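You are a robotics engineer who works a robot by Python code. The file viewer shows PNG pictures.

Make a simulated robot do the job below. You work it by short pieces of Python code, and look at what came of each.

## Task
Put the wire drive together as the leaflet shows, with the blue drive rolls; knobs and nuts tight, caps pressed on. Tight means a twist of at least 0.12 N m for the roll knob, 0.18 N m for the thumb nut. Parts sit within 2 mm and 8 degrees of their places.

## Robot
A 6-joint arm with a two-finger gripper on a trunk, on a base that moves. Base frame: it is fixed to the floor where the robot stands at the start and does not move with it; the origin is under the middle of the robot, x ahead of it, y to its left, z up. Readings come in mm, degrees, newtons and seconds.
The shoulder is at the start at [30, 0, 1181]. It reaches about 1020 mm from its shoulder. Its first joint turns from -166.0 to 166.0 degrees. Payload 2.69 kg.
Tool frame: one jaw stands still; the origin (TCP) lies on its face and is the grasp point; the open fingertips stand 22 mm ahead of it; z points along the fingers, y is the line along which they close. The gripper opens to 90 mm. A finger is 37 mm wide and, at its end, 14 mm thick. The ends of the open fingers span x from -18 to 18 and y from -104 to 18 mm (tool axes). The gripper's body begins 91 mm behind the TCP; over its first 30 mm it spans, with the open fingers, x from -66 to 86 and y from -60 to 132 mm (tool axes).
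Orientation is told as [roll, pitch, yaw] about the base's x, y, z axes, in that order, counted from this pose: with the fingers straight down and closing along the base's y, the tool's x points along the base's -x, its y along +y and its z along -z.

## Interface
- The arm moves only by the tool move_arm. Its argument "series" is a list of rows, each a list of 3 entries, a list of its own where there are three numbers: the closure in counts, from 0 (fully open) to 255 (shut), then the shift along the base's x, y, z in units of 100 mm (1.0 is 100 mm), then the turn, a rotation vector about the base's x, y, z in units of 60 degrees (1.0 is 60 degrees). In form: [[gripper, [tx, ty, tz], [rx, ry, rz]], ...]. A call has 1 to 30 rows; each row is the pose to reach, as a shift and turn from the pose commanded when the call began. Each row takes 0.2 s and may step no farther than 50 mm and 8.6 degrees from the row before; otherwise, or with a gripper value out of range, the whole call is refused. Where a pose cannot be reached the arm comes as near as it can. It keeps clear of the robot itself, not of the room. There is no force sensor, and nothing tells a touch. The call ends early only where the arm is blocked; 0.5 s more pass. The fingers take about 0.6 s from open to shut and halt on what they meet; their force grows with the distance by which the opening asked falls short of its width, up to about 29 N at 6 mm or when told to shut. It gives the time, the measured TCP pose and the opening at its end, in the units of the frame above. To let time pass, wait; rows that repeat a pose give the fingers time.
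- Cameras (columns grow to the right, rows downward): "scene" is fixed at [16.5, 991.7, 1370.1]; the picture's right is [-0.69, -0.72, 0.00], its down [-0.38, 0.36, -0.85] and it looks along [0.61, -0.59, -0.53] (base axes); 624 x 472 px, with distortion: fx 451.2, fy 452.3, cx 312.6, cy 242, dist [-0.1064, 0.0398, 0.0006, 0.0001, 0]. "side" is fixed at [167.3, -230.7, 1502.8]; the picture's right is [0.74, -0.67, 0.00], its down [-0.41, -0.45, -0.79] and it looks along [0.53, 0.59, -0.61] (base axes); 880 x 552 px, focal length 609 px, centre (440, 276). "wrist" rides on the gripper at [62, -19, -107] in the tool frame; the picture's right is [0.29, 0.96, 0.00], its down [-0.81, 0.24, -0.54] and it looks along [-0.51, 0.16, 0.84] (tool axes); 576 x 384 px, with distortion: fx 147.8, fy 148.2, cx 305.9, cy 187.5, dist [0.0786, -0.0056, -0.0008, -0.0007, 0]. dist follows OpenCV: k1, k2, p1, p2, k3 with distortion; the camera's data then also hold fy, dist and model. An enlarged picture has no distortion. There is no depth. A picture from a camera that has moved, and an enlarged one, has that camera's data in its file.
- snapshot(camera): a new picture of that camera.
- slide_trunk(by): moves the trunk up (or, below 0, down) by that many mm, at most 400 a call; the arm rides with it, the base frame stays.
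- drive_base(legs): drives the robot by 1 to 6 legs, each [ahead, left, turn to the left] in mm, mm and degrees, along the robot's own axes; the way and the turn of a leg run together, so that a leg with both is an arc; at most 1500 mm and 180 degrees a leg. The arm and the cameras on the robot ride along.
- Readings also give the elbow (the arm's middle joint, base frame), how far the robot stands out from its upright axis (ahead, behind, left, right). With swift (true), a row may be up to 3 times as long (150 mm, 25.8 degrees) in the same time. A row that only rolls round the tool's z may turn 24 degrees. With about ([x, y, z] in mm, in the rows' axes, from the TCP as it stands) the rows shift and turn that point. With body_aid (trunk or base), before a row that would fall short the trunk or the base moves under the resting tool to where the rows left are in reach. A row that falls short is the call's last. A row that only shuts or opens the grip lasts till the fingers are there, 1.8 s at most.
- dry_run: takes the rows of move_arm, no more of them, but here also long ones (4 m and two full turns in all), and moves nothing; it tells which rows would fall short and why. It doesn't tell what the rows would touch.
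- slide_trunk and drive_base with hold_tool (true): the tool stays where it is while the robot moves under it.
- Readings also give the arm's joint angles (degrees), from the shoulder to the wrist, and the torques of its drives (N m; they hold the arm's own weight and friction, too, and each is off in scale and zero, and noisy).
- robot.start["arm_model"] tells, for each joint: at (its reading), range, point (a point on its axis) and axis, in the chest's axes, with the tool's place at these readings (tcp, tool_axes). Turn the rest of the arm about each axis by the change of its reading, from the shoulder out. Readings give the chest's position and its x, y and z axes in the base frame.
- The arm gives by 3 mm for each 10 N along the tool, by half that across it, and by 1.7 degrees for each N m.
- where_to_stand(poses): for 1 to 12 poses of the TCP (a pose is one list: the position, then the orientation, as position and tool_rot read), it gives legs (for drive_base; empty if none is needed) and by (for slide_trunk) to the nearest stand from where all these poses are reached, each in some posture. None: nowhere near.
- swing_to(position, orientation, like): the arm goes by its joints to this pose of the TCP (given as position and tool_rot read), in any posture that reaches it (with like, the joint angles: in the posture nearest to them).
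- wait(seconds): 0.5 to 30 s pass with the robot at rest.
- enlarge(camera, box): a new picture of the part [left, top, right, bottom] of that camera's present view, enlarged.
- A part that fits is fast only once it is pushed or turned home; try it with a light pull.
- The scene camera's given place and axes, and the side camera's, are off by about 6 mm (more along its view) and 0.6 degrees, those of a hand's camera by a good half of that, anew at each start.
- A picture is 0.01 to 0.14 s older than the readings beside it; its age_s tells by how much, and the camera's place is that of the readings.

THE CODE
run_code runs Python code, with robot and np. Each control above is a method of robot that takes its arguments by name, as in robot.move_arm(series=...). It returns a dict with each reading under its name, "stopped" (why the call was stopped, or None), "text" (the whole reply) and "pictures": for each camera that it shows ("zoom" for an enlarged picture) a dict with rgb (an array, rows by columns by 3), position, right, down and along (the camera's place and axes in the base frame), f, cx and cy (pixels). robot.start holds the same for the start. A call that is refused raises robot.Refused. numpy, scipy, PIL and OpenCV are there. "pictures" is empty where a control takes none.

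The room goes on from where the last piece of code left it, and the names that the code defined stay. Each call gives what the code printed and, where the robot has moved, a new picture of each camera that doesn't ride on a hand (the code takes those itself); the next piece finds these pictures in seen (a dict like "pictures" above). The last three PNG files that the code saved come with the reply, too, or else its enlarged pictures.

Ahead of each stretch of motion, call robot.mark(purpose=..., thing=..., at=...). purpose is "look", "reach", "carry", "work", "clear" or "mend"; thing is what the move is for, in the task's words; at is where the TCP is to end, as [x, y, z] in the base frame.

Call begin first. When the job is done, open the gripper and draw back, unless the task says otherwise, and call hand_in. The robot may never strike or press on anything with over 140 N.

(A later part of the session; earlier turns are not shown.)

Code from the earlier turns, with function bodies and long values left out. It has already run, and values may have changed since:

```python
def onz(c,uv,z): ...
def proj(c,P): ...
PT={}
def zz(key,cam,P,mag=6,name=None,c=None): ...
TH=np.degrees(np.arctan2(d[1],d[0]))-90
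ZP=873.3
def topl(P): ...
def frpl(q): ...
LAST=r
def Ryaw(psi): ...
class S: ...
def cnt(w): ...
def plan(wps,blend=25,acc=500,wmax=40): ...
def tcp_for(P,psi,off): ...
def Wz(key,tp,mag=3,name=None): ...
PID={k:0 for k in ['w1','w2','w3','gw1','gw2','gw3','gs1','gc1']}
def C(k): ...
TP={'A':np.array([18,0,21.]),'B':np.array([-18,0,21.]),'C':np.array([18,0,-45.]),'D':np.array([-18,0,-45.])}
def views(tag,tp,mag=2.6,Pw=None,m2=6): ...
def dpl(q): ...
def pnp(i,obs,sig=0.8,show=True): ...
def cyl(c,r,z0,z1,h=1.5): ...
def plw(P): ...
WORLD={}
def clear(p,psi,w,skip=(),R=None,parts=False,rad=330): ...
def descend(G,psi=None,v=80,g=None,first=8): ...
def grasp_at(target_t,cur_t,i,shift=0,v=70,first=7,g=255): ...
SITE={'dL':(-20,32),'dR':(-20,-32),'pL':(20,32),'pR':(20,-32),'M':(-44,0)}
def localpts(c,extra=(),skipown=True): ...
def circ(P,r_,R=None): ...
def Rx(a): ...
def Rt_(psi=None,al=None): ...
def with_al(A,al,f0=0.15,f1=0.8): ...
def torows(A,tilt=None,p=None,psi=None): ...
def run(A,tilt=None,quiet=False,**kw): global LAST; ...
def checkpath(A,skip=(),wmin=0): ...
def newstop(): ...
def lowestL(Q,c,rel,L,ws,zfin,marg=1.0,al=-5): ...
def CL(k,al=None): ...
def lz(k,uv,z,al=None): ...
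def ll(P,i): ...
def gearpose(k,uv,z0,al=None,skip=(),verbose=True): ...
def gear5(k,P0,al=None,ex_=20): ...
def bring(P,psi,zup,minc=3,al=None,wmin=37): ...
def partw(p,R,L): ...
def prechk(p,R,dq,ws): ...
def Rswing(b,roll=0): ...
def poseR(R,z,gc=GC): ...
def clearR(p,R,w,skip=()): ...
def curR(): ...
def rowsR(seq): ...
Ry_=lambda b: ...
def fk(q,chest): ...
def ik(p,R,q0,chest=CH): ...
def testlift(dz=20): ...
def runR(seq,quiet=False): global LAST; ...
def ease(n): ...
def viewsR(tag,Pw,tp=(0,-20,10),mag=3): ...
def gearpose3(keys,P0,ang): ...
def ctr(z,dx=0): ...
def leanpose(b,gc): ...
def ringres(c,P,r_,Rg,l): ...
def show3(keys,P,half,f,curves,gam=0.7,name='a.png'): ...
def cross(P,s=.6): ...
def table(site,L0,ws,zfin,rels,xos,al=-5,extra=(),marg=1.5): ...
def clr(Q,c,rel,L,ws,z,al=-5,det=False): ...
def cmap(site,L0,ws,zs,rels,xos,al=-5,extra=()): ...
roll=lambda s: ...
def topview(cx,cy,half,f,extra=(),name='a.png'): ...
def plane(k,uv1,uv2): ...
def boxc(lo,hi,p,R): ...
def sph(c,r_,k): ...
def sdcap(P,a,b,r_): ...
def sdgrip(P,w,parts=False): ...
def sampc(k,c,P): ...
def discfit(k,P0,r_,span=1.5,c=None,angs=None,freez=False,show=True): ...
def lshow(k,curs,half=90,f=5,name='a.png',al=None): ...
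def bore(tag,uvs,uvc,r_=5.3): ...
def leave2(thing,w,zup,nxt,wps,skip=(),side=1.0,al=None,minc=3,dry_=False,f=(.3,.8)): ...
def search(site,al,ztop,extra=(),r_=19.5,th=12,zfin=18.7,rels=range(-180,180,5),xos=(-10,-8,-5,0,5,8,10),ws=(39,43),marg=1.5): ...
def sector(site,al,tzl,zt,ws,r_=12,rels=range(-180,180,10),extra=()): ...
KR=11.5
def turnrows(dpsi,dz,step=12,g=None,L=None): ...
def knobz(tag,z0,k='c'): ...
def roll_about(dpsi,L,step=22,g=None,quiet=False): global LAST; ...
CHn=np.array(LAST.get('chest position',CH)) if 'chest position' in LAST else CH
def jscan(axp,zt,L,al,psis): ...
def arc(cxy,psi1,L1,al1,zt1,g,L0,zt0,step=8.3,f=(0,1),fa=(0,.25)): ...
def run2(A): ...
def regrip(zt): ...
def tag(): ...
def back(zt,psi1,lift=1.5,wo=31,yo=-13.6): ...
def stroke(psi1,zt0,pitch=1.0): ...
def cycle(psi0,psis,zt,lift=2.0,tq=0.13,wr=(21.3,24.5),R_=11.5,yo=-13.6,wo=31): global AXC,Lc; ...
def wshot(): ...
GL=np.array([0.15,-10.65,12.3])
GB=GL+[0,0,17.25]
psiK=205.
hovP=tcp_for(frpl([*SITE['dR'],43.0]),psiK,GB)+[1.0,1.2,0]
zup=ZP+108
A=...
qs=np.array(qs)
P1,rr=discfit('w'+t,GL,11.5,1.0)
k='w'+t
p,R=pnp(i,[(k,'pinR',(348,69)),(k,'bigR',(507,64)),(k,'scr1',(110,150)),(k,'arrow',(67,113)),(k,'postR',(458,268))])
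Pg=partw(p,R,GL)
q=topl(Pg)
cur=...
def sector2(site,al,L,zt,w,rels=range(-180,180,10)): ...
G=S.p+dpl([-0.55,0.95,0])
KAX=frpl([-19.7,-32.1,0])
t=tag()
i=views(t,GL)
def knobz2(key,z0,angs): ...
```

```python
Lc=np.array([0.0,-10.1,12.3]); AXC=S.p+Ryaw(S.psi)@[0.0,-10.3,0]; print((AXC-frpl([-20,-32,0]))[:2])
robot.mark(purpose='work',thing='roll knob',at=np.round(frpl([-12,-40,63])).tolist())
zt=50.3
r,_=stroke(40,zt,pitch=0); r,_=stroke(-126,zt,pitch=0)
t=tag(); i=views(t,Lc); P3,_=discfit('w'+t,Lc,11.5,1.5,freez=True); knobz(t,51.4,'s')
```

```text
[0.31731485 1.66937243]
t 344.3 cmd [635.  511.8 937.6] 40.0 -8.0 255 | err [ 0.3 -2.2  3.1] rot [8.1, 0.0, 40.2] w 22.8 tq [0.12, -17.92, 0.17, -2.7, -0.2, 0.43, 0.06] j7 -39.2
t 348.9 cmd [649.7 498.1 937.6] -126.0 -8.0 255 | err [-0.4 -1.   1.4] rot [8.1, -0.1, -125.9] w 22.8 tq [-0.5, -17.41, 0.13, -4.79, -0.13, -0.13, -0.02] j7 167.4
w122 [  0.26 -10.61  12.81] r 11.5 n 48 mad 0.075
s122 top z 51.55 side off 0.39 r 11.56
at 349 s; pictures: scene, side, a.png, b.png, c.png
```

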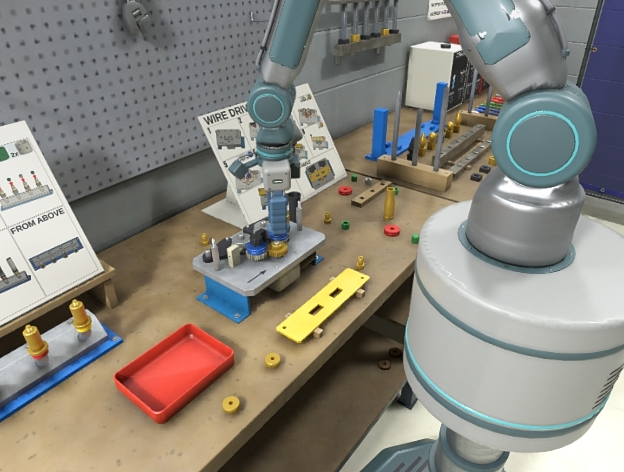

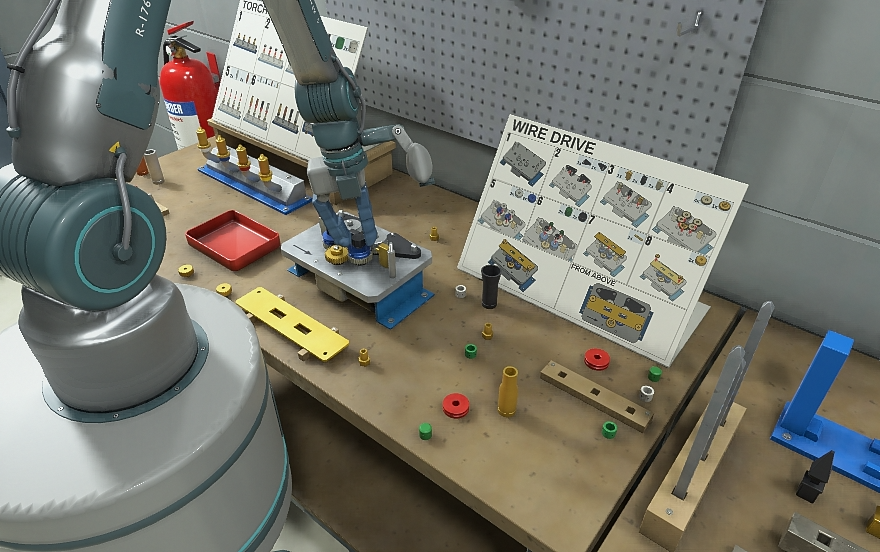

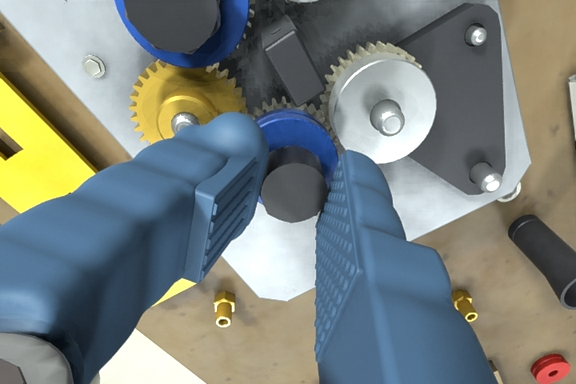

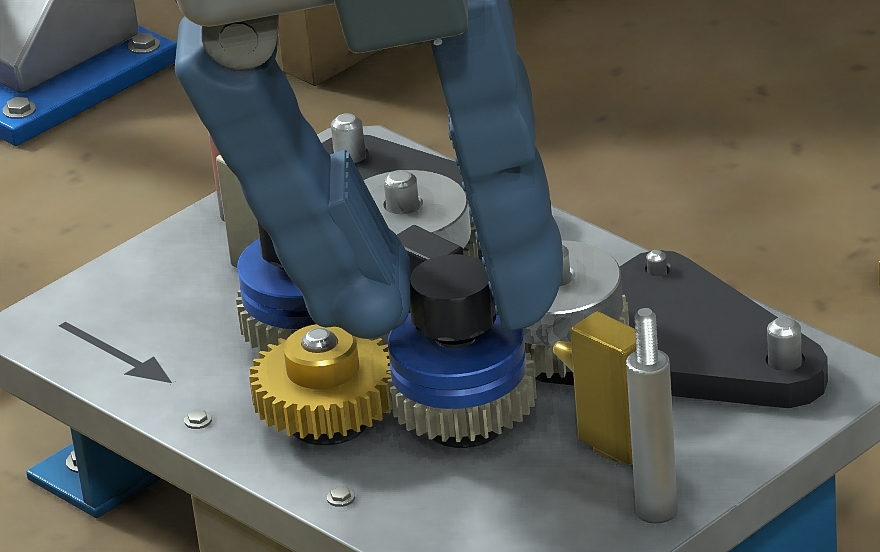

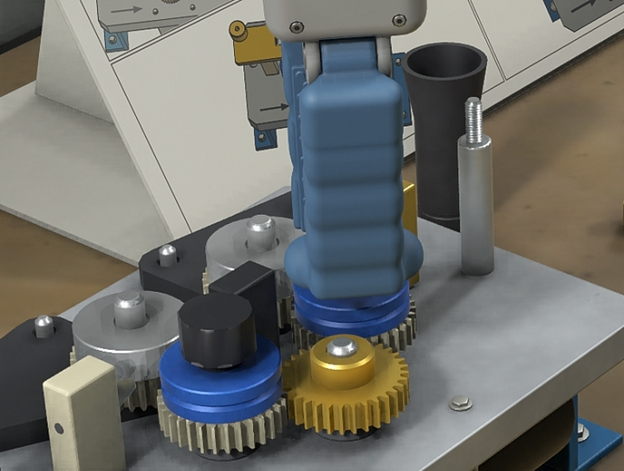

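```python
Lc=np.array([0,-10.2,12.8]); zt=51.1
r,zt=cycle(207,[40,-127],zt,lift=2.0,yo=-13.3,wo=30.5)
t=tag(); i=views(t,Lc); P3,_=discfit('w'+t,Lc,11.5,1.5,freez=True); z_=knobz(t,zt+.4,'s')
```

```text
t 353.9 cmd [634.4 515.2 940.9] 32.4 -8.0 169 | err [-0.2 -1.2 -0.1] rot [8.4, -0.1, 32.6] w 29.9 tq [-0.61, -20.45, 0.12, -6.19, 0.07, 0.18, 0.03] j7 -33.2
t 358.7 cmd [647.5 492.2 940.9] 207.0 -8.0 169 | err [-0.5 -0.7 -0.1] rot [8.3, -0.2, -153.1] w 29.9 tq [-0.72, -20.4, 0.23, -6.27, -0.17, -0.04, 0.02] j7 -166.6
w123 [  0.22 -14.08  14.93] r 11.5 n 48 mad 0.094
w123 [  0.28 -14.11  14.8 ] r 11.49 n 48 mad 0.065
t 359.4 cmd [646.  495.7 938.9] 207.0 -8.0 255 | err [-2.  -2.6 -0.6] rot [8.5, -0.4, -153.2] w 21.9 tq [-1.09, -20.11, 0.23, -6.43, 0.24, -0.15, -0.03] j7 -165.3
t 364.2 cmd [634.8 512.6 938.5] 40.0 -8.0 255 | err [ 0.6 -1.7  0.2] rot [8.0, -0.2, 39.8] w 21.9 tq [-2.0, -19.26, 0.21, -2.57, 0.25, 1.76, 0.1] j7 -38.8
t 369.0 cmd [649.5 498.7 938. ] -127.0 -8.0 255 | err [-1.5 -3.3 -0.5] rot [8.1, -0.3, -127.3] w 21.9 tq [-1.08, -19.01, 0.15, -6.28, -0.1, -0.42, -0.04] j7 169.5
w124 [  0.69 -10.15  13.23] r 11.5 n 48 mad 0.078
s124 top z 50.55 side off 0.46 r 11.49
at 369 s; pictures: scene, side, a.png, b.png, c.png
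```

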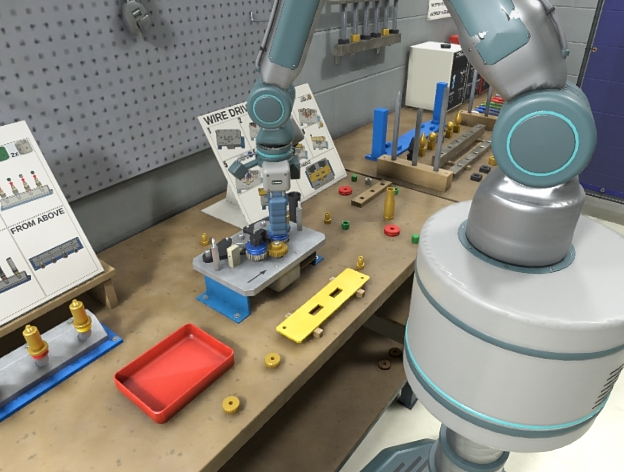

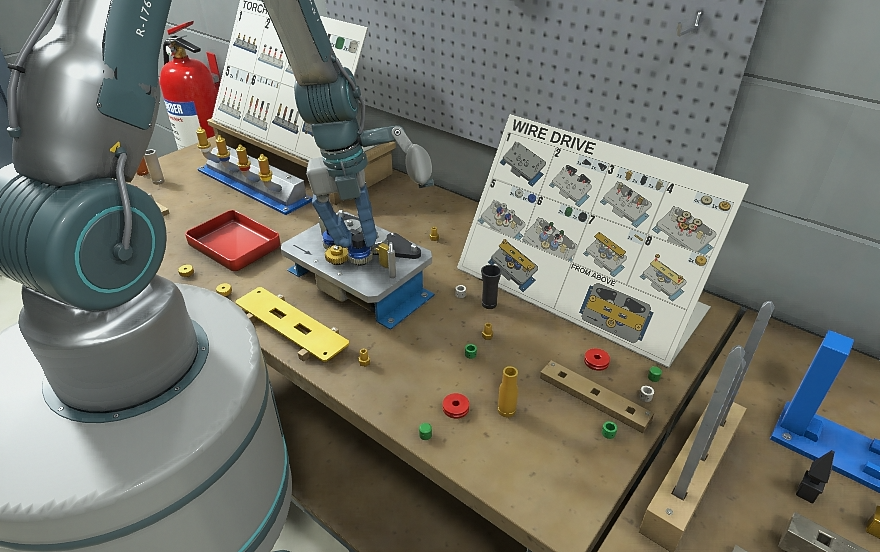

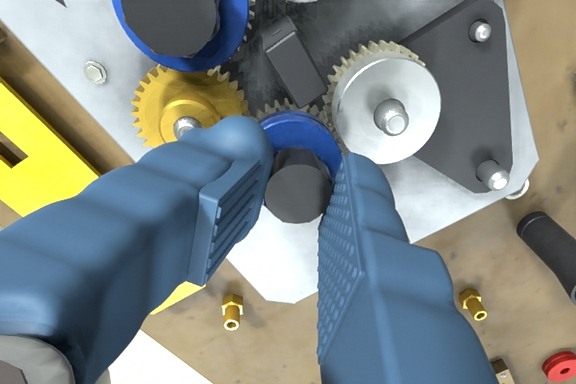

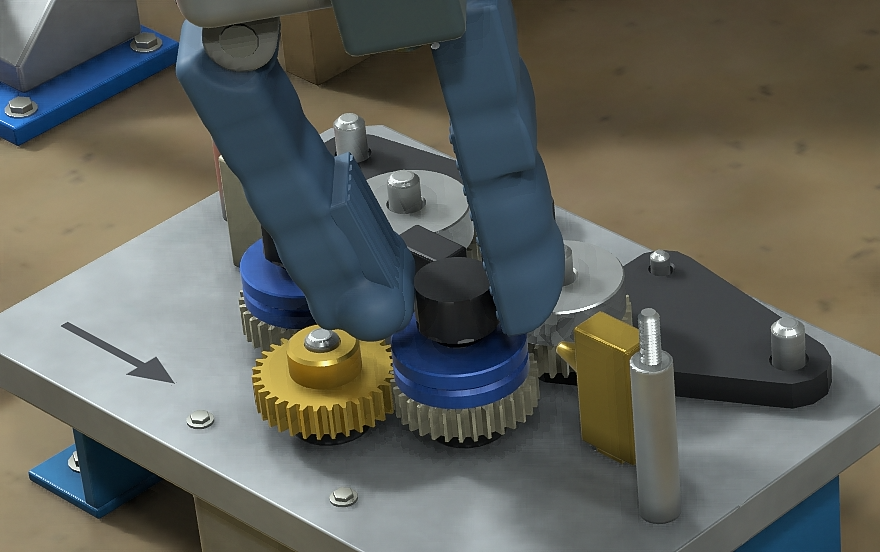

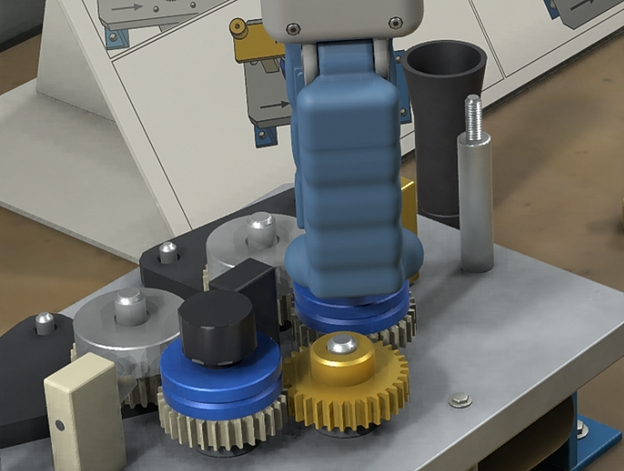

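```python
def cycle(psi0,psis,zt,lift=2.0,tq=0.15,wr=(21.3,24.5),R_=11.5,yo=-13.6,wo=31):
    r=back(zt,psi0,lift,wo,yo)
    t=tag(); i=newstop(); Wz('w'+t,[0,yo,Lc[2]+lift],2.6,'a.png'); PID['w'+t]=i; L=np.array([0,yo,Lc[2]+lift])
    P3,_=discfit('w'+t,L,R_,1.5,freez=True)
    assert abs(P3[2]-L[2])<1.8 and np.abs(P3[:2]-L[:2]).max()<2
    r=regrip(zt); assert wr[0]<r['width']<wr[1]
    for ps in psis:
        r,zt=stroke(ps,zt)
        if r['joint torques'][6]>tq or r['width']<wr[0]: print('torque rises or grip lost'); break
    return r,zt
AXC=frpl([-20,-32,0])+[0.45,1.7,0]; Lc=np.array([0,-10.0,12.7])
r,zt=cycle(207,[40,-127],zt,lift=2.4,yo=-13.1,wo=30.5)
t=tag(); i=views(t,Lc); P3,_=discfit('w'+t,Lc,11.5,1.5,freez=True); z_=knobz(t,zt+.4,'s')
```

```text
t 374.5 cmd [634.7 515.2 940.3] 31.9 -8.0 169 | err [-0.6 -1.5 -0.4] rot [8.3, 0.1, 31.8] w 29.8 tq [-0.47, -20.4, 0.23, -6.33, 0.22, 0.0, 0.03] j7 -32.2
t 379.3 cmd [647.6 492.4 940.3] 207.0 -8.0 169 | err [ 0.  -0.6 -0.4] rot [7.8, 0.1, -152.9] w 29.8 tq [-0.09, -20.98, 0.17, -5.74, -0.1, -0.02, 0.06] j7 -167.3
w125 [ -0.74 -13.67  14.5 ] r 11.5 n 48 mad 0.033
t 380.0 cmd [646.2 495.1 937.9] 207.0 -8.0 255 | err [ 0.8 -0.4 -0.1] rot [8.1, 0.1, -153.0] w 22.7 tq [-0.02, -20.09, 0.22, -5.71, -0.2, 0.23, 0.0] j7 -166.1
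t 384.8 cmd [635.2 511.7 937.5] 40.0 -8.0 255 | err [-1.2 -1.9  0.3] rot [8.0, 0.1, 39.9] w 22.7 tq [-0.16, -18.96, 0.09, -2.99, 0.15, 0.77, 0.06] j7 -38.6
t 389.4 cmd [649.6 498.  937. ] -127.0 -8.0 255 | err [-1.  -0.3 -0.8] rot [8.2, -0.2, -127.0] w 22.5 tq [1.29, -20.05, 0.21, -3.56, -0.1, 0.71, -0.08] j7 169.6
w126 [ -0.2  -10.43  12.48] r 11.5 n 48 mad 0.07
s126 top z 49.62 side off 0.53 r 11.49
at 389 s; pictures: scene, side, a.png, b.png, c.png
```

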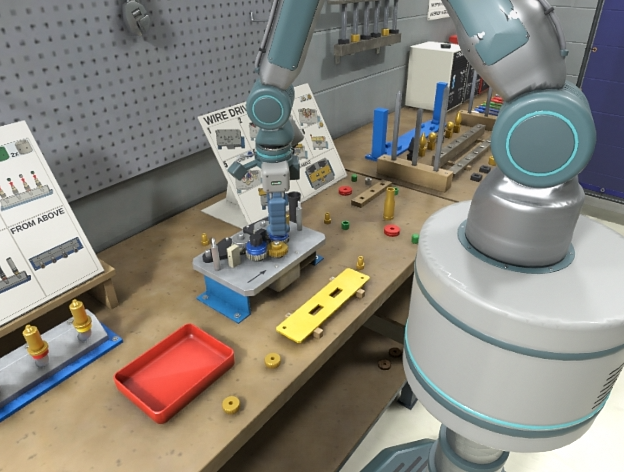

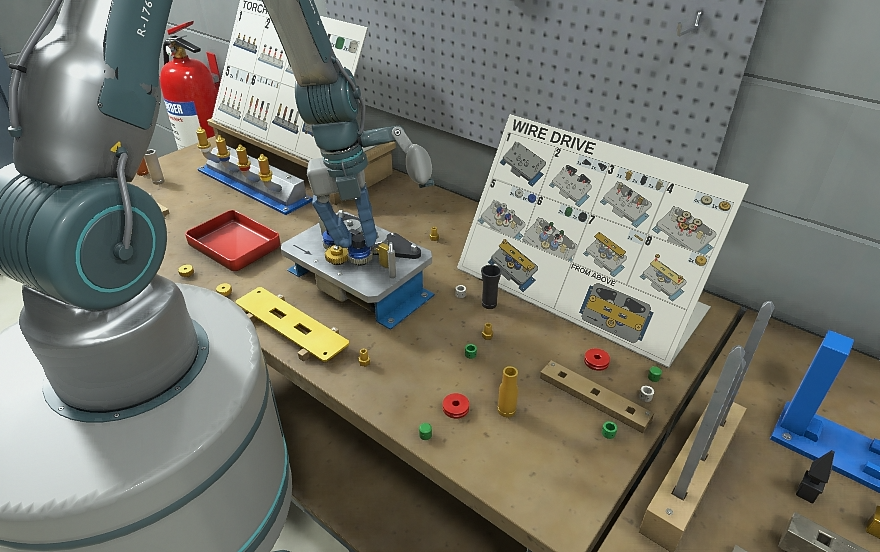

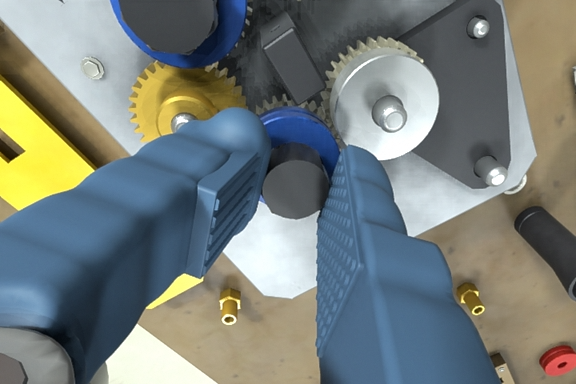

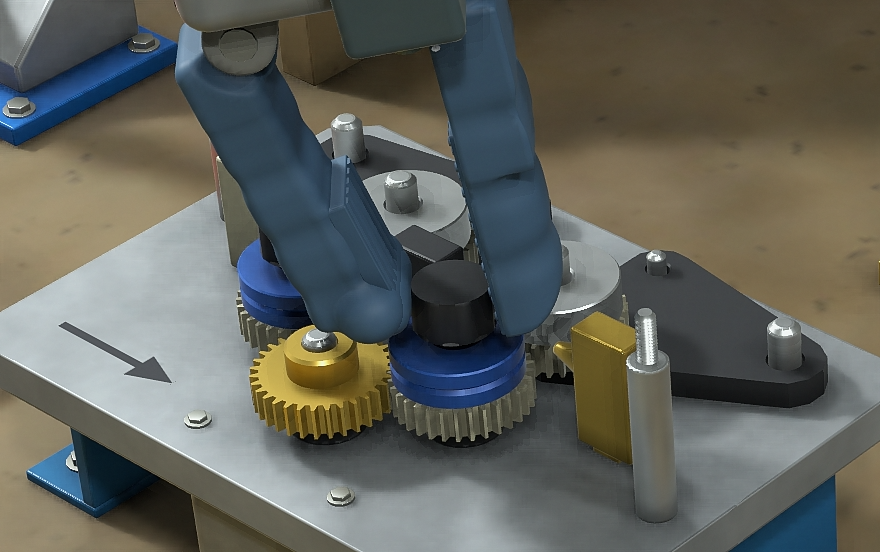

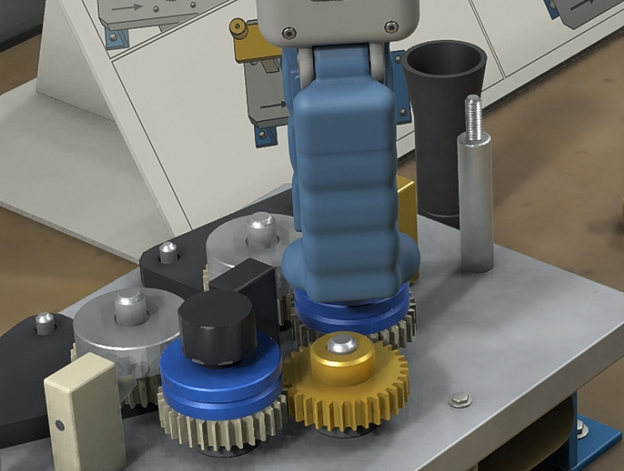

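```python
print(sector2('dR',-3,[0,-14.6,6.4],49.5,30.5,rels=range(-160,-79,4))); print(sector2('dR',-3,[0,-11.8,6.4],49.4,24,rels=range(-160,-79,4)))
print(jscan(frpl([-20,-32,0]),49.4,np.array([0,-11.8,6.4]),-3,[-150,-145,-140,-135]))
```

```text
[(-132, 1.4, 0, [-6.0, -64.0, 40.0]), (-128, 0.5, 0, [-6.0, -64.0, 40.0]), (-124, -0.1, 0, [15.0, -34.0, 40.0]), (-120, 0.0, 0, [15.0, -32.0, 40.0]), (-116, 0.6, 0, [15.0, -30.0, 40.0]), (-112, 1.5, 0, [15.0, -30.0, 40.0]), (-84, 0.7, 0, [6.0, -10.0, 40.0]), (-80, -1.0, 0, [4.0, -10.0, 40.0])]
[(-124, 1.6, 0, [15.0, -32.0, 40.0]), (-120, 1.9, 0, [15.0, -30.0, 40.0]), (-84, 0.8, 0, [6.0, -10.0, 40.0]), (-80, -0.7, 0, [2.0, -10.0, 40.0])]
[(-150, -8, 176), (-145, -8, 171), (-140, -8, 166), (-135, -8, 160)]
at 389 s; pictures: none, as the robot has not moved
```

```python
def deepback(zt,psi1,Lhi=15.0,Llo=6.4,al=-3,yo=-14.4,wo=30.5):
    g=cnt(wo); L0=(np.r_[AXC[:2],ZP+zt]-S.p)@Ryaw(S.psi)
    L1=np.array([0,L0[1]-1.5,max(L0[2]+2,Lhi-1)]); G=np.r_[AXC[:2],ZP+zt]-Ryaw(S.psi)@L1
    sp=S.p.copy(); S.p=G; A=arc(AXC,psi1,[0,yo,Lhi],al,ZP+zt,g,L1,ZP+zt,step=8.0,fa=(0,1)); S.p=sp
    G2=np.r_[AXC[:2],ZP+zt]-Ryaw(psi1)@[0,yo,Llo]
    A=np.vstack([np.r_[S.p,S.psi,g,S.al],np.r_[G,S.psi,g,S.al],A,[np.r_[A[-1,:3]+(G2-A[-1,:3])*u,psi1,g,al] for u in (.6,1)]])
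    print(checkpath(A,skip=('on_kR',))); return run2(A)
r=deepback(zt,-79.5)
t=tag(); i=newstop(); Wz('w'+t,[0,-14.4,6.4],2.6,'a.png'); PID['w'+t]=i; P3,_=discfit('w'+t,[0,-14.4,6.4],11.5,1.5,freez=True)
Lc=np.array([0,-11.6,6.4])
r=regrip(zt); assert 22<r['width']<25
for ps in (-120,-143):
    r,zt=stroke(ps,zt)
    if r['joint torques'][6]>0.22: break
t=tag(); i=views(t,Lc); z_=knobz(t,49.4,'s')
```

```text
path 11 rows [(1.3, 'gM', 0, [656.0, 507.0, 937.0, -80.0]), (80.4, 'pins', 0, [656.0, 507.0, 931.0, -80.0])]
1.3
t 392.2 cmd [655.8 506.7 930.7] -79.5 -3.0 169 | err [ 0.6 -2.3  0.3] rot [3.1, 0.2, -79.4] w 30.5 tq [0.12, -20.92, 0.19, -6.13, 0.12, -0.23, -0.06] j7 98.2
w127 [  1.11 -14.73   6.68] r 11.5 n 48 mad 0.059
t 393.1 cmd [653.  506.2 930.7] -79.5 -3.0 255 | err [ 0.5 -2.8  0.1] rot [3.3, 0.0, -79.6] w 23.8 tq [-0.91, -20.89, 0.15, -4.36, -0.01, 0.34, 0.04] j7 98.6
t 394.7 cmd [651.7 498.2 930.6] -120.0 -3.0 255 | err [-0.6 -2.3  0.5] rot [3.4, -0.2, -120.1] w 23.7 tq [-1.56, -20.11, 0.15, -4.57, 0.39, 0.34, -0.01] j7 145.9
t 395.8 cmd [648.6 494.8 930.5] -143.0 -3.0 255 | err [-0.6 -1.8  0.1] rot [3.4, -0.2, -142.7] w 23.7 tq [-0.28, -20.87, 0.2, -6.1, 0.09, -0.39, 0.11] j7 169.5
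s128 top z 49.46 side off 0.36 r 11.6
at 396 s; pictures: scene, side, a.png, b.png, c.png
```

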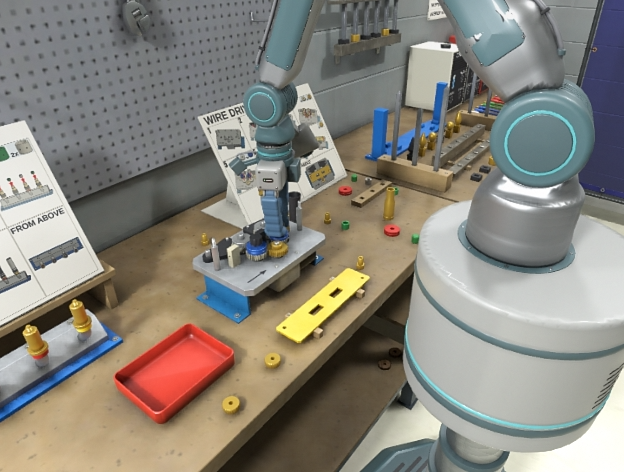

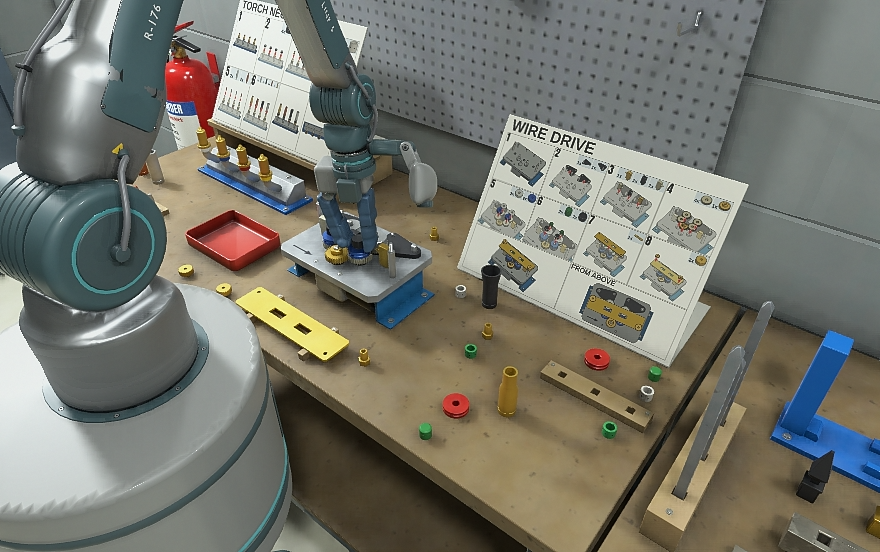

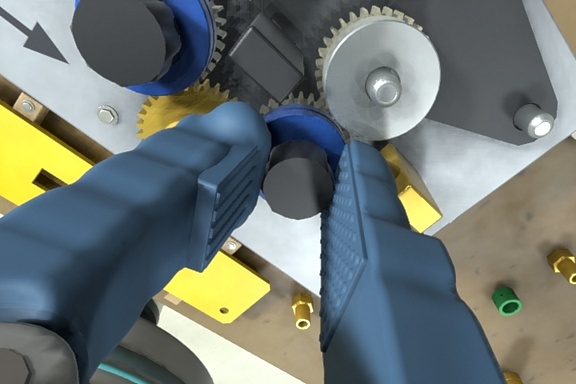

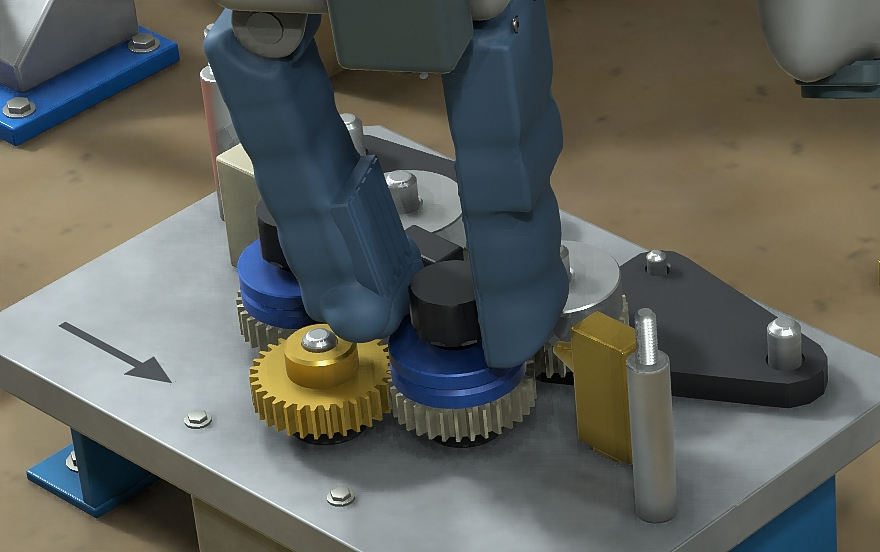

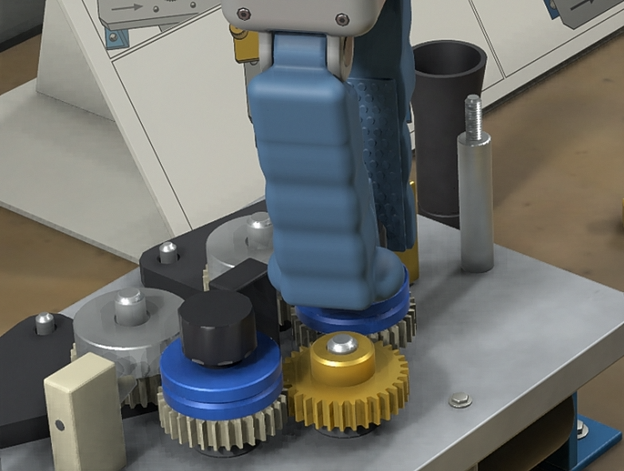

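```python
r=deepback(zt,-80)
r=regrip(zt); assert 22<r['width']<25
for ps in (-104,-116,-128,-140):
    r,zt=stroke(ps,zt)
    if r['joint torques'][6]>0.24: break
t=tag(); i=views(t,Lc); z_=knobz(t,49.4,'s')
```

```text
path 13 rows [(1.5, 'gM', 0, [656.0, 507.0, 937.0, -80.0]), (80.2, 'pins', 0, [656.0, 507.0, 931.0, -80.0])]
1.5
t 399.3 cmd [655.8 506.5 930.5] -80.0 -3.0 169 | err [-0.7 -2.  -1.1] rot [3.1, 0.4, -80.3] w 29.6 tq [-0.04, -21.03, 0.17, -5.73, 0.13, -0.23, -0.05] j7 98.9
t 400.1 cmd [653.1 506.1 930.5] -80.0 -3.0 255 | err [-0.5 -1.8 -0.8] rot [3.5, -0.1, -80.3] w 23.6 tq [-0.86, -20.85, -0.03, -4.37, 0.08, 0.42, -0.03] j7 100.8
t 401.2 cmd [652.9 501.2 930.4] -104.0 -3.0 255 | err [-0.4 -0.1 -1.1] rot [2.9, 0.1, -103.8] w 22.8 tq [-0.55, -20.32, 0.17, -4.0, 0.4, 0.61, 0.17] j7 126.5
t 402.2 cmd [652.1 499.  930.4] -116.0 -3.0 255 | err [-1.2 -2.2 -0.9] rot [2.9, -0.2, -115.4] w 23.7 tq [-0.59, -19.96, 0.06, -5.13, 0.56, 0.23, 0.21] j7 140.1
t 403.2 cmd [650.8 496.9 930.4] -128.0 -3.0 255 | err [-1.2 -0.7 -1.9] rot [3.1, -0.2, -127.9] w 23.7 tq [-0.27, -20.29, 0.14, -5.53, 0.3, -0.11, 0.17] j7 153.5
t 404.2 cmd [649.1 495.2 930.3] -140.0 -3.0 255 | err [-0.6 -0.9 -1.1] rot [3.0, -0.2, -139.9] w 22.7 tq [0.62, -20.95, 0.2, -5.48, -0.26, 0.07, 0.2] j7 165.4
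s129 top z 49.38 side off 0.53 r 11.43
at 404 s; pictures: scene, side, a.png, b.png, c.png
```

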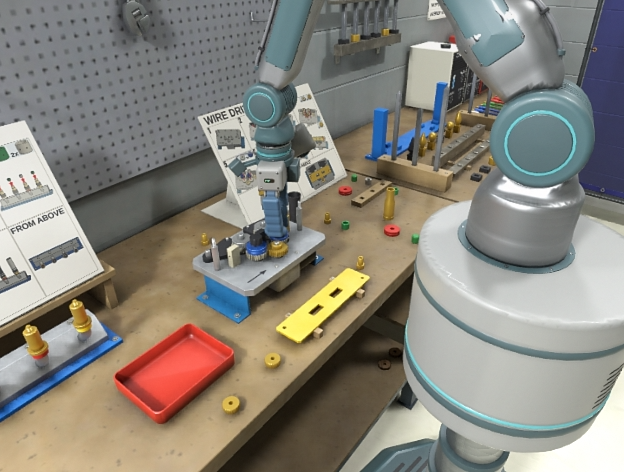

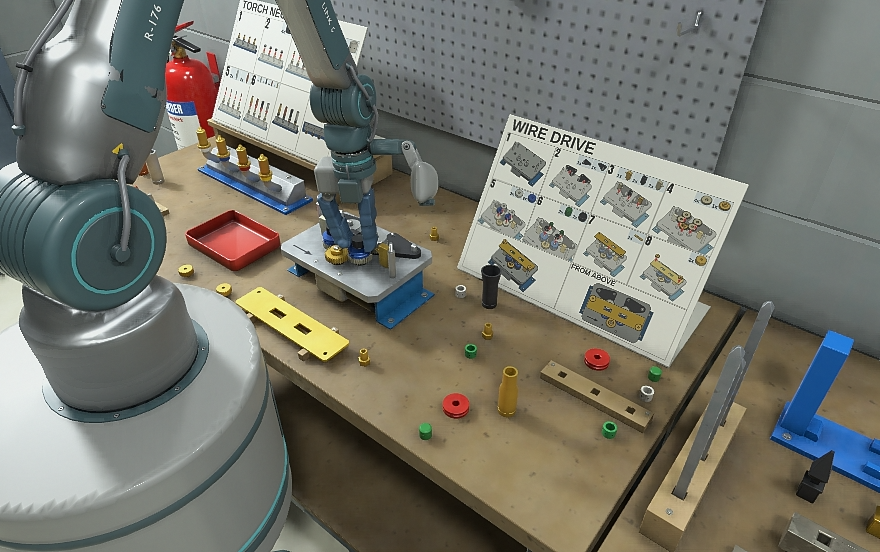

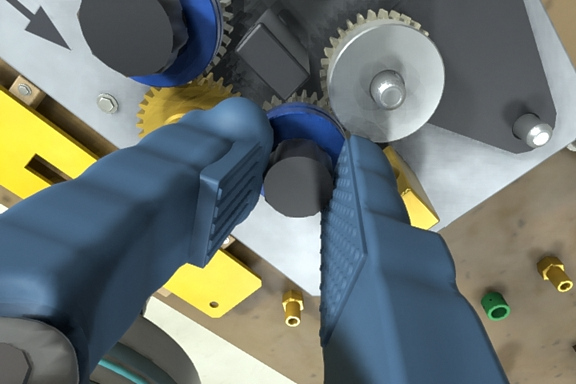

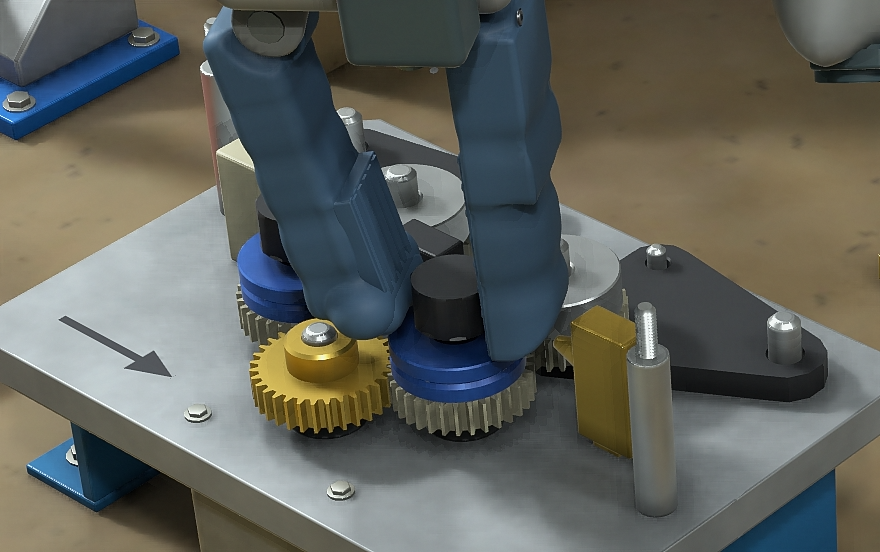

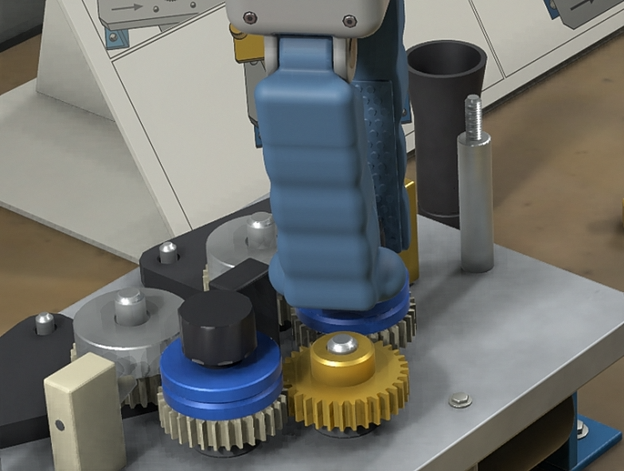

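```python
WORLD['on_kR']=plw(cyl(SITE['dR'],12.4,30.7,49.4))
LC=(-7.8,8.8+17.5)
Q,c=cmap('pL',LC,[17.7,23],[30.7,36,42],[-10,-5,0,3,6,10,15],[0,3,5,7,9],al=-7)
Q,c=cmap('pR',LC,[17.7,23],[30.7,36,42],[-10,-5,0,3,6,10,15],[0,3,5,7,9],al=-7)
for n in ('capA','capB'):
    for ps in range(-90,121,15):
        Gp=tcp_for(PT[n],ps,[6,-11,8.8]); q=np.array(LAST['joint angles']); az=np.degrees(np.arctan2(Gp[1]-366,Gp[0]-232)); q[0]=-az;q[4]=0;q[6]=az-ps
        q1=ik(Gp+[0,0,24],Rt_(ps,-7),q,CHn); q2=ik(Gp,Rt_(ps,-7),q1,CHn)
        print(n,ps,clear(Gp,ps,28,(n,),R=Rt_(ps,-7)),q1[3:].round(),q2[3:].round())
```

```text
pL xo [0, 3, 5, 7, 9]
-10 [-4.0, -3.9, -3.3, -2.3, -0.9]
-5 [-4.0, -3.2, -2.2, -0.8, 0.7]
0 [-3.6, -2.1, -0.7, 0.9, 2.5]
3 [-3.0, -1.2, 0.3, 1.9, 3.7]
6 [-2.3, -0.2, 1.4, 3.1, 4.5]
10 [-1.1, 1.3, 2.9, 4.5, 4.5]
15 [0.8, 3.0, 4.5, 4.5, 4.5]
pR xo [0, 3, 5, 7, 9]
-10 [-0.7, 0.4, 0.6, 1.0, 1.8]
-5 [-2.3, 0.1, 0.7, 1.7, 2.9]
0 [-1.2, -1.2, 0.7, 2.7, 4.3]
3 [-0.7, -0.5, -0.5, 1.5, 3.5]
6 [-0.4, 0.0, 0.0, 0.3, 2.3]
10 [0.3, 0.7, 0.7, 0.7, 1.0]
15 [1.4, 1.4, 1.4, 1.4, 1.4]
capA -90 [(14.7, 'redA', 0), (28.6, 'noz', 1)] [140. -28.  -8.  84.] [139. -21. -11.  76.]
capA -75 [(14.3, 'redA', 0), (33.0, 'noz', 1)] [140. -45.  -7.  85.] [139. -32. -10.  73.]
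capA -60 [(10.1, 'redA', 0), (46.0, 'noz', 1)] [139. -64.  -7.  89.] [138. -46.  -9.  71.]
capA -45 [(7.3, 'redA', 0), (63.1, 'noz', 0)] [138.  95.   7. -85.] [ 137.  118.    8. -107.]
capA -30 [(9.8, 'redA', 0), (67.4, 'noz', 0)] [137.  75.   7. -79.] [ 136.   99.    7. -103.]
capA -15 [(16.2, 'redA', 0), (66.0, 'noz', 0)] [137.  57.   8. -76.] [136.  79.   7. -98.]
capA 0 [(20.6, 'redA', 0), (62.6, 'noz', 0)] [136.  43.   8. -76.] [135.  60.   7. -93.]
capA 15 [(18.7, 'redA', 2), (63.5, 'noz', 0)] [136.  30.   9. -78.] [135.  43.   7. -90.]
capA 30 [(11.1, 'redA', 2), (43.3, 'trunk', 1)] [136.  19.  10. -81.] [134.  27.   7. -89.]
capA 45 [(5.2, 'redA', 2), (22.4, 'trunk', 1)] [136.   9.  10. -85.] [134.  13.   7. -89.]
capA 60 [(-0.5, 'redA', 1), (9.0, 'trunk', 1)] [136.  -1.  10. -90.] [135.  -1.   7. -89.]
capA 75 [(-0.5, 'redA', 1), (5.6, 'trunk', 1)] [136. -12.   9. -93.] [135. -16.   7. -88.]
capA 90 [(-0.2, 'redA', 1), (12.8, 'trunk', 1)] [137. -23.   9. -96.] [135. -34.   6. -85.]
capA 105 [(-0.2, 'redA', 1), (23.4, 'trunk', 1)] [137. -37.   8. -97.] [136. -54.   6. -80.]
capA 120 [(1.4, 'redA', 1), (43.2, 'trunk', 1)] [138. -53.   8. -95.] [137. -76.   6. -73.]
capB -90 [(-4.5, 'wr2', 2), (-8.1, 'leaf', 1)] [65.  5. 42. 57.] [64.  5. 41. 57.]
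capB -75 [(-4.3, 'wr2', 1), (-34.9, 'leaf', 1)] [64.  7. 44. 41.] [63.  7. 43. 41.]
capB -60 [(-4.3, 'wr2', 1), (-35.1, 'leaf', 1)] [63.  8. 46. 25.] [61.  8. 45. 25.]
capB -45 [(-0.7, 'wr2', 2), (-28.5, 'leaf', 1)] [61.  9. 49. 10.] [60.  9. 48.  9.]
capB -30 [(0.7, 'leaf', 0), (-21.7, 'leaf', 1)] [59.  9. 52. -5.] [58.  9. 51. -5.]
capB -15 [(1.7, 'leaf', 0), (-8.6, 'leaf', 1)] [ 58.   8.  55. -19.] [ 56.   8.  53. -19.]
capB 0 [(5.7, 'leaf', 0), (11.6, 'leaf', 1)] [ 56.   7.  57. -33.] [ 55.   7.  56. -33.]
capB 15 [(10.2, 'leaf', 0), (35.8, 'leaf', 0)] [ 55.   6.  59. -47.] [ 54.   6.  58. -47.]
capB 30 [(6.5, 'leaf', 2), (32.9, 'leaf', 0)] [ 54.   4.  60. -61.] [ 53.   4.  59. -61.]
capB 45 [(-1.0, 'leaf', 2), (32.7, 'rods', 3)] [ 54.   2.  61. -74.] [ 53.   2.  60. -74.]
capB 60 [(-3.8, 'leaf', 2), (24.1, 'leaf', 0)] [ 54.   0.  61. -88.] [ 53.   0.  60. -88.]
capB 75 [(-6.3, 'leaf', 1), (21.5, 'leaf', 0)] [  55.   -2.   61. -101.] [  54.   -2.   60. -101.]
capB 90 [(-6.0, 'leaf', 1), (24.3, 'leaf', 0)] [  56.   -4.   59. -115.] [  55.   -4.   58. -115.]
capB 105 [(-4.9, 'leaf', 1), (26.7, 'leaf', 0)] [  58.   -6.   58. -129.] [  57.   -6.   56. -128.]
capB 120 [(-3.9, 'leaf', 1), (25.6, 'leaf', 0)] [  60.   -7.   55. -142.] [  58.   -7.   54. -142.]
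at 404 s; pictures: none, as the robot has not moved
```

```python
psi=5.
hov=tcp_for(PT['capA'],psi,[8,-11.5,8.8])+[1.0,1.5,24]
wps=[([hov[0]+25,hov[1]+40,ZP+90],psi-10,cnt(28),240,40),(hov,psi,cnt(28),110)]
A=leave2('roll knob',30,ZP+104,'green cap',wps,skip=('on_kR',),side=1.4,al=-7,dry_=True)
q=np.array(LAST['joint angles']); qs=[]
for a in A:
    q=ik(a[:3],Rt_(a[3],a[5]),q,CHn); qs.append(q)
qs=np.array(qs); print(qs.min(0).round(),qs.max(0).round(),np.abs(np.diff(qs,axis=0)).max(0).round())
r=leave2('roll knob',30,ZP+104,'green cap',wps,skip=('on_kR',),side=1.4,al=-7,minc=1.0)
t=tag(); i=views(t,[8,-11.5,33],mag=4.5)
zz('sK2','side',frpl([-20,-32,45]),6,'c.png'); knobz('K2',49.3,'s')
```

```text
path 24 rows [(4.2, 'on_kL', 1, [650.0, 495.0, 935.0, -140.0]), (75.9, 'noz', 0, [526.0, 203.0, 850.0, 5.0])]
every row is in reach
[-18.  21.   0. 125.  -7.   9. -76.] [ 33.  42.   0. 140.  38.  26. 165.] [ 3.  4.  0.  2.  6.  3. 15.]
path 24 rows [(4.2, 'on_kL', 1, [650.0, 495.0, 935.0, -140.0]), (75.9, 'noz', 0, [526.0, 203.0, 850.0, 5.0])]
t 410.8 cmd [526.5 203.2 850.4] 5.0 -7.0 176 | err [-2.4 -1.5 -0.8] rot [7.1, 0.1, 4.6] w 28.0 tq [-0.46, -20.25, 0.06, -2.38, -0.04, 0.2, 0.02] j7 -76.4
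sK2 top z 49.42 side off 0.46 r 11.5
at 411 s; pictures: scene, side, a.png, b.png, c.png
```

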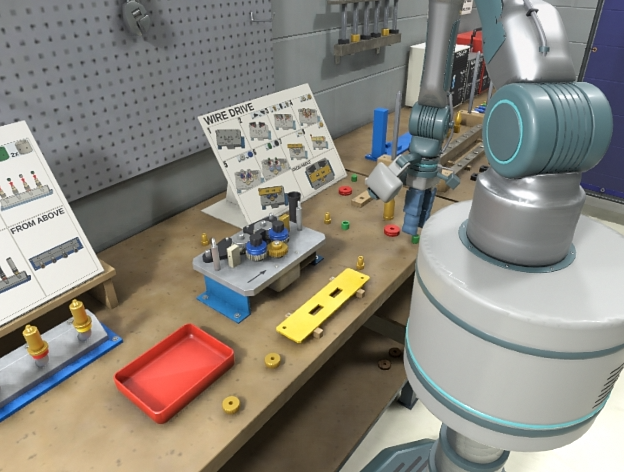

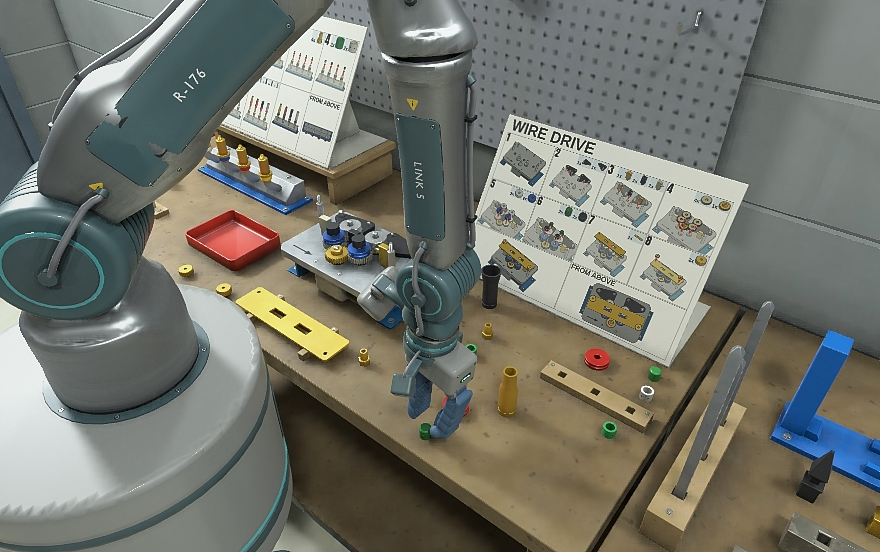

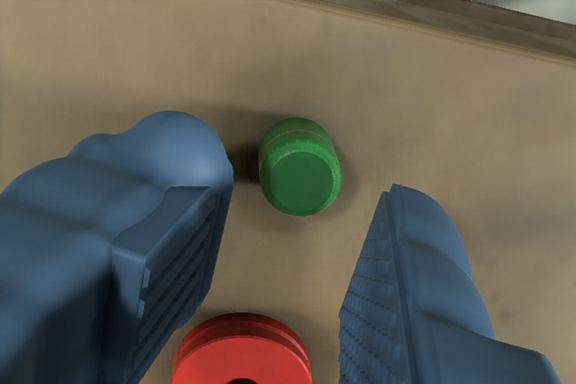

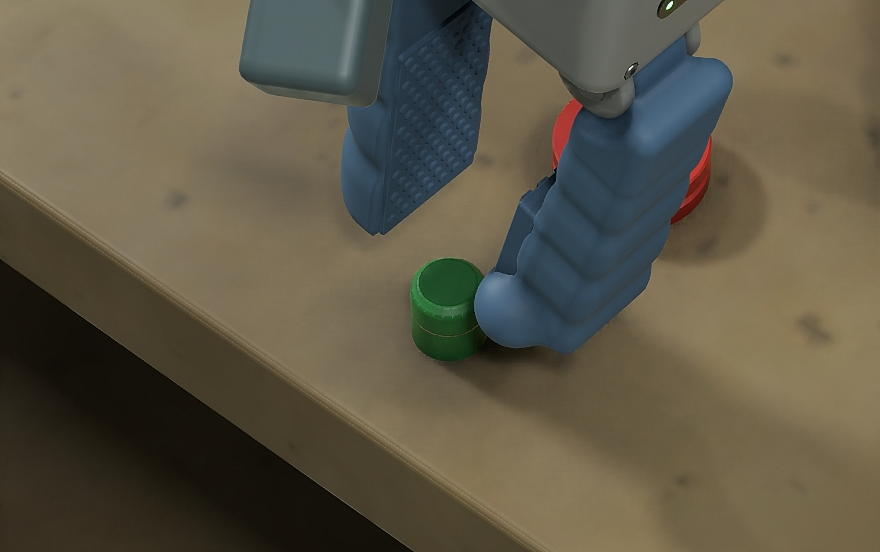

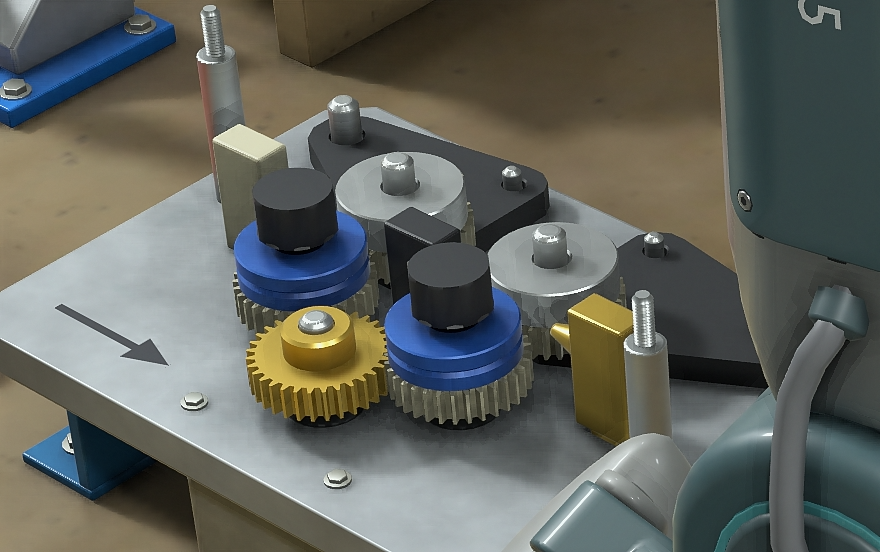

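```python
k='w'+t
a,ra=discfit('s'+t,onz(C('s'+t),(447,281),817.6),6.7,1.0,c=C('s'+t))
P1,rr=discfit(k,lz(k,(301,181),32.3),6.7,1.0); P3,_=discfit(k,P1,ra,.6,freez=True); print(ll(a,i))
p,R=pnp(i,[(k,a,tuple(proj(CL(k),P1)[0])),('s'+t,'A',(384,233)),('s'+t,'B',(474,158)),('s'+t,'C',(404,60))]); print(ll(a,i))
lshow(k,[(circ(P1,rr),(255,0,0)),(circ(P1+[0,0,17.5],8.85),(0,255,255)),(circ(P1+[0,0,2],8.85),(0,255,255))],half=70,f=5)
```

```text
s130 [518.66 189.78 817.6 ] r 7.01 n 48 mad 0.055
w130 [  8.52 -11.97  32.3 ] r 6.95 n 48 mad 0.045
w130 [  8.06 -11.76  33.51] r 7.01 n 48 mad 0.04
[  6.32406084 -11.50279564  31.99105889]
pose-cmd [ 0.1  -1.02 -1.02] [ 7.12  0.66 -0.32] res [ 1.6 -0.3 -0.4 -0.2 -0.6  2.6 -0.5 -2.4]
[  8.87292254 -11.74414313  31.75583857]
at 411 s; pictures: a.png
```

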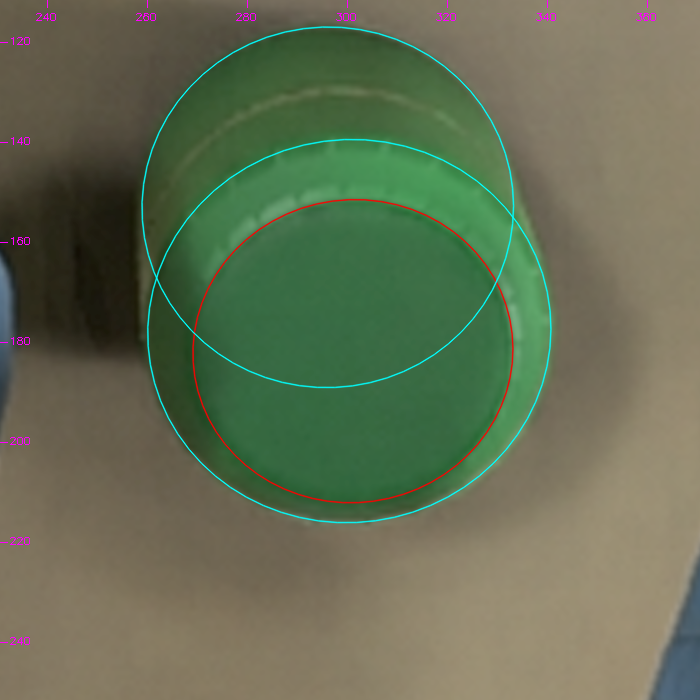

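```python
A=grasp_at([8.3,-11.4,7.7],[8.55,-12.0,32.2],i,shift=3.2,v=45)
robot.mark(purpose='reach',thing='green cap',at=A[-1,:3].round().tolist())
r=run(A)
assert 15.5<r['width']<18.5
WORLD.pop('capA')
psiC=TH-1
hovP=tcp_for(frpl([*SITE['pR'],48.5]),psiC,[8,-7.8,7.7])
robot.mark(purpose='carry',thing='green cap',at=hovP.round().tolist())
testlift(15)
t=tag(); i=views(t,[8,-7.8,7.7],mag=4.5)
P1,rr=discfit('w'+t,[8.2,-7.8,7.7],7.0,1.2); P3,_=discfit('w'+t,P1,7.0,.6,freez=True)
```

```text
t 412.9 cmd [526.6 199.3 825.9] 5.0 -7.0 255 | err [-1.7 -0.7 -0.2] rot [7.2, 0.3, 5.0] w 16.2 tq [-0.46, -20.93, 0.08, -1.47, 0.06, 0.19, -0.02] j7 -89.8
t 413.7 cmd [526.6 199.3 840.9] 5.0 -7.0 255 | err [ 0.  -1.6 -1.2] rot [7.2, 0.2, 5.2] w 16.2 tq [-0.51, -20.55, 0.13, -2.15, 0.16, 0.26, -0.02] j7 -80.2
w131 [ 7.69 -7.37  7.7 ] r 7.36 n 48 mad 0.101
w131 [10.32 -8.8   2.08] r 7.0 n 48 mad 0.094
at 414 s; pictures: scene, side, a.png, b.png, c.png
```

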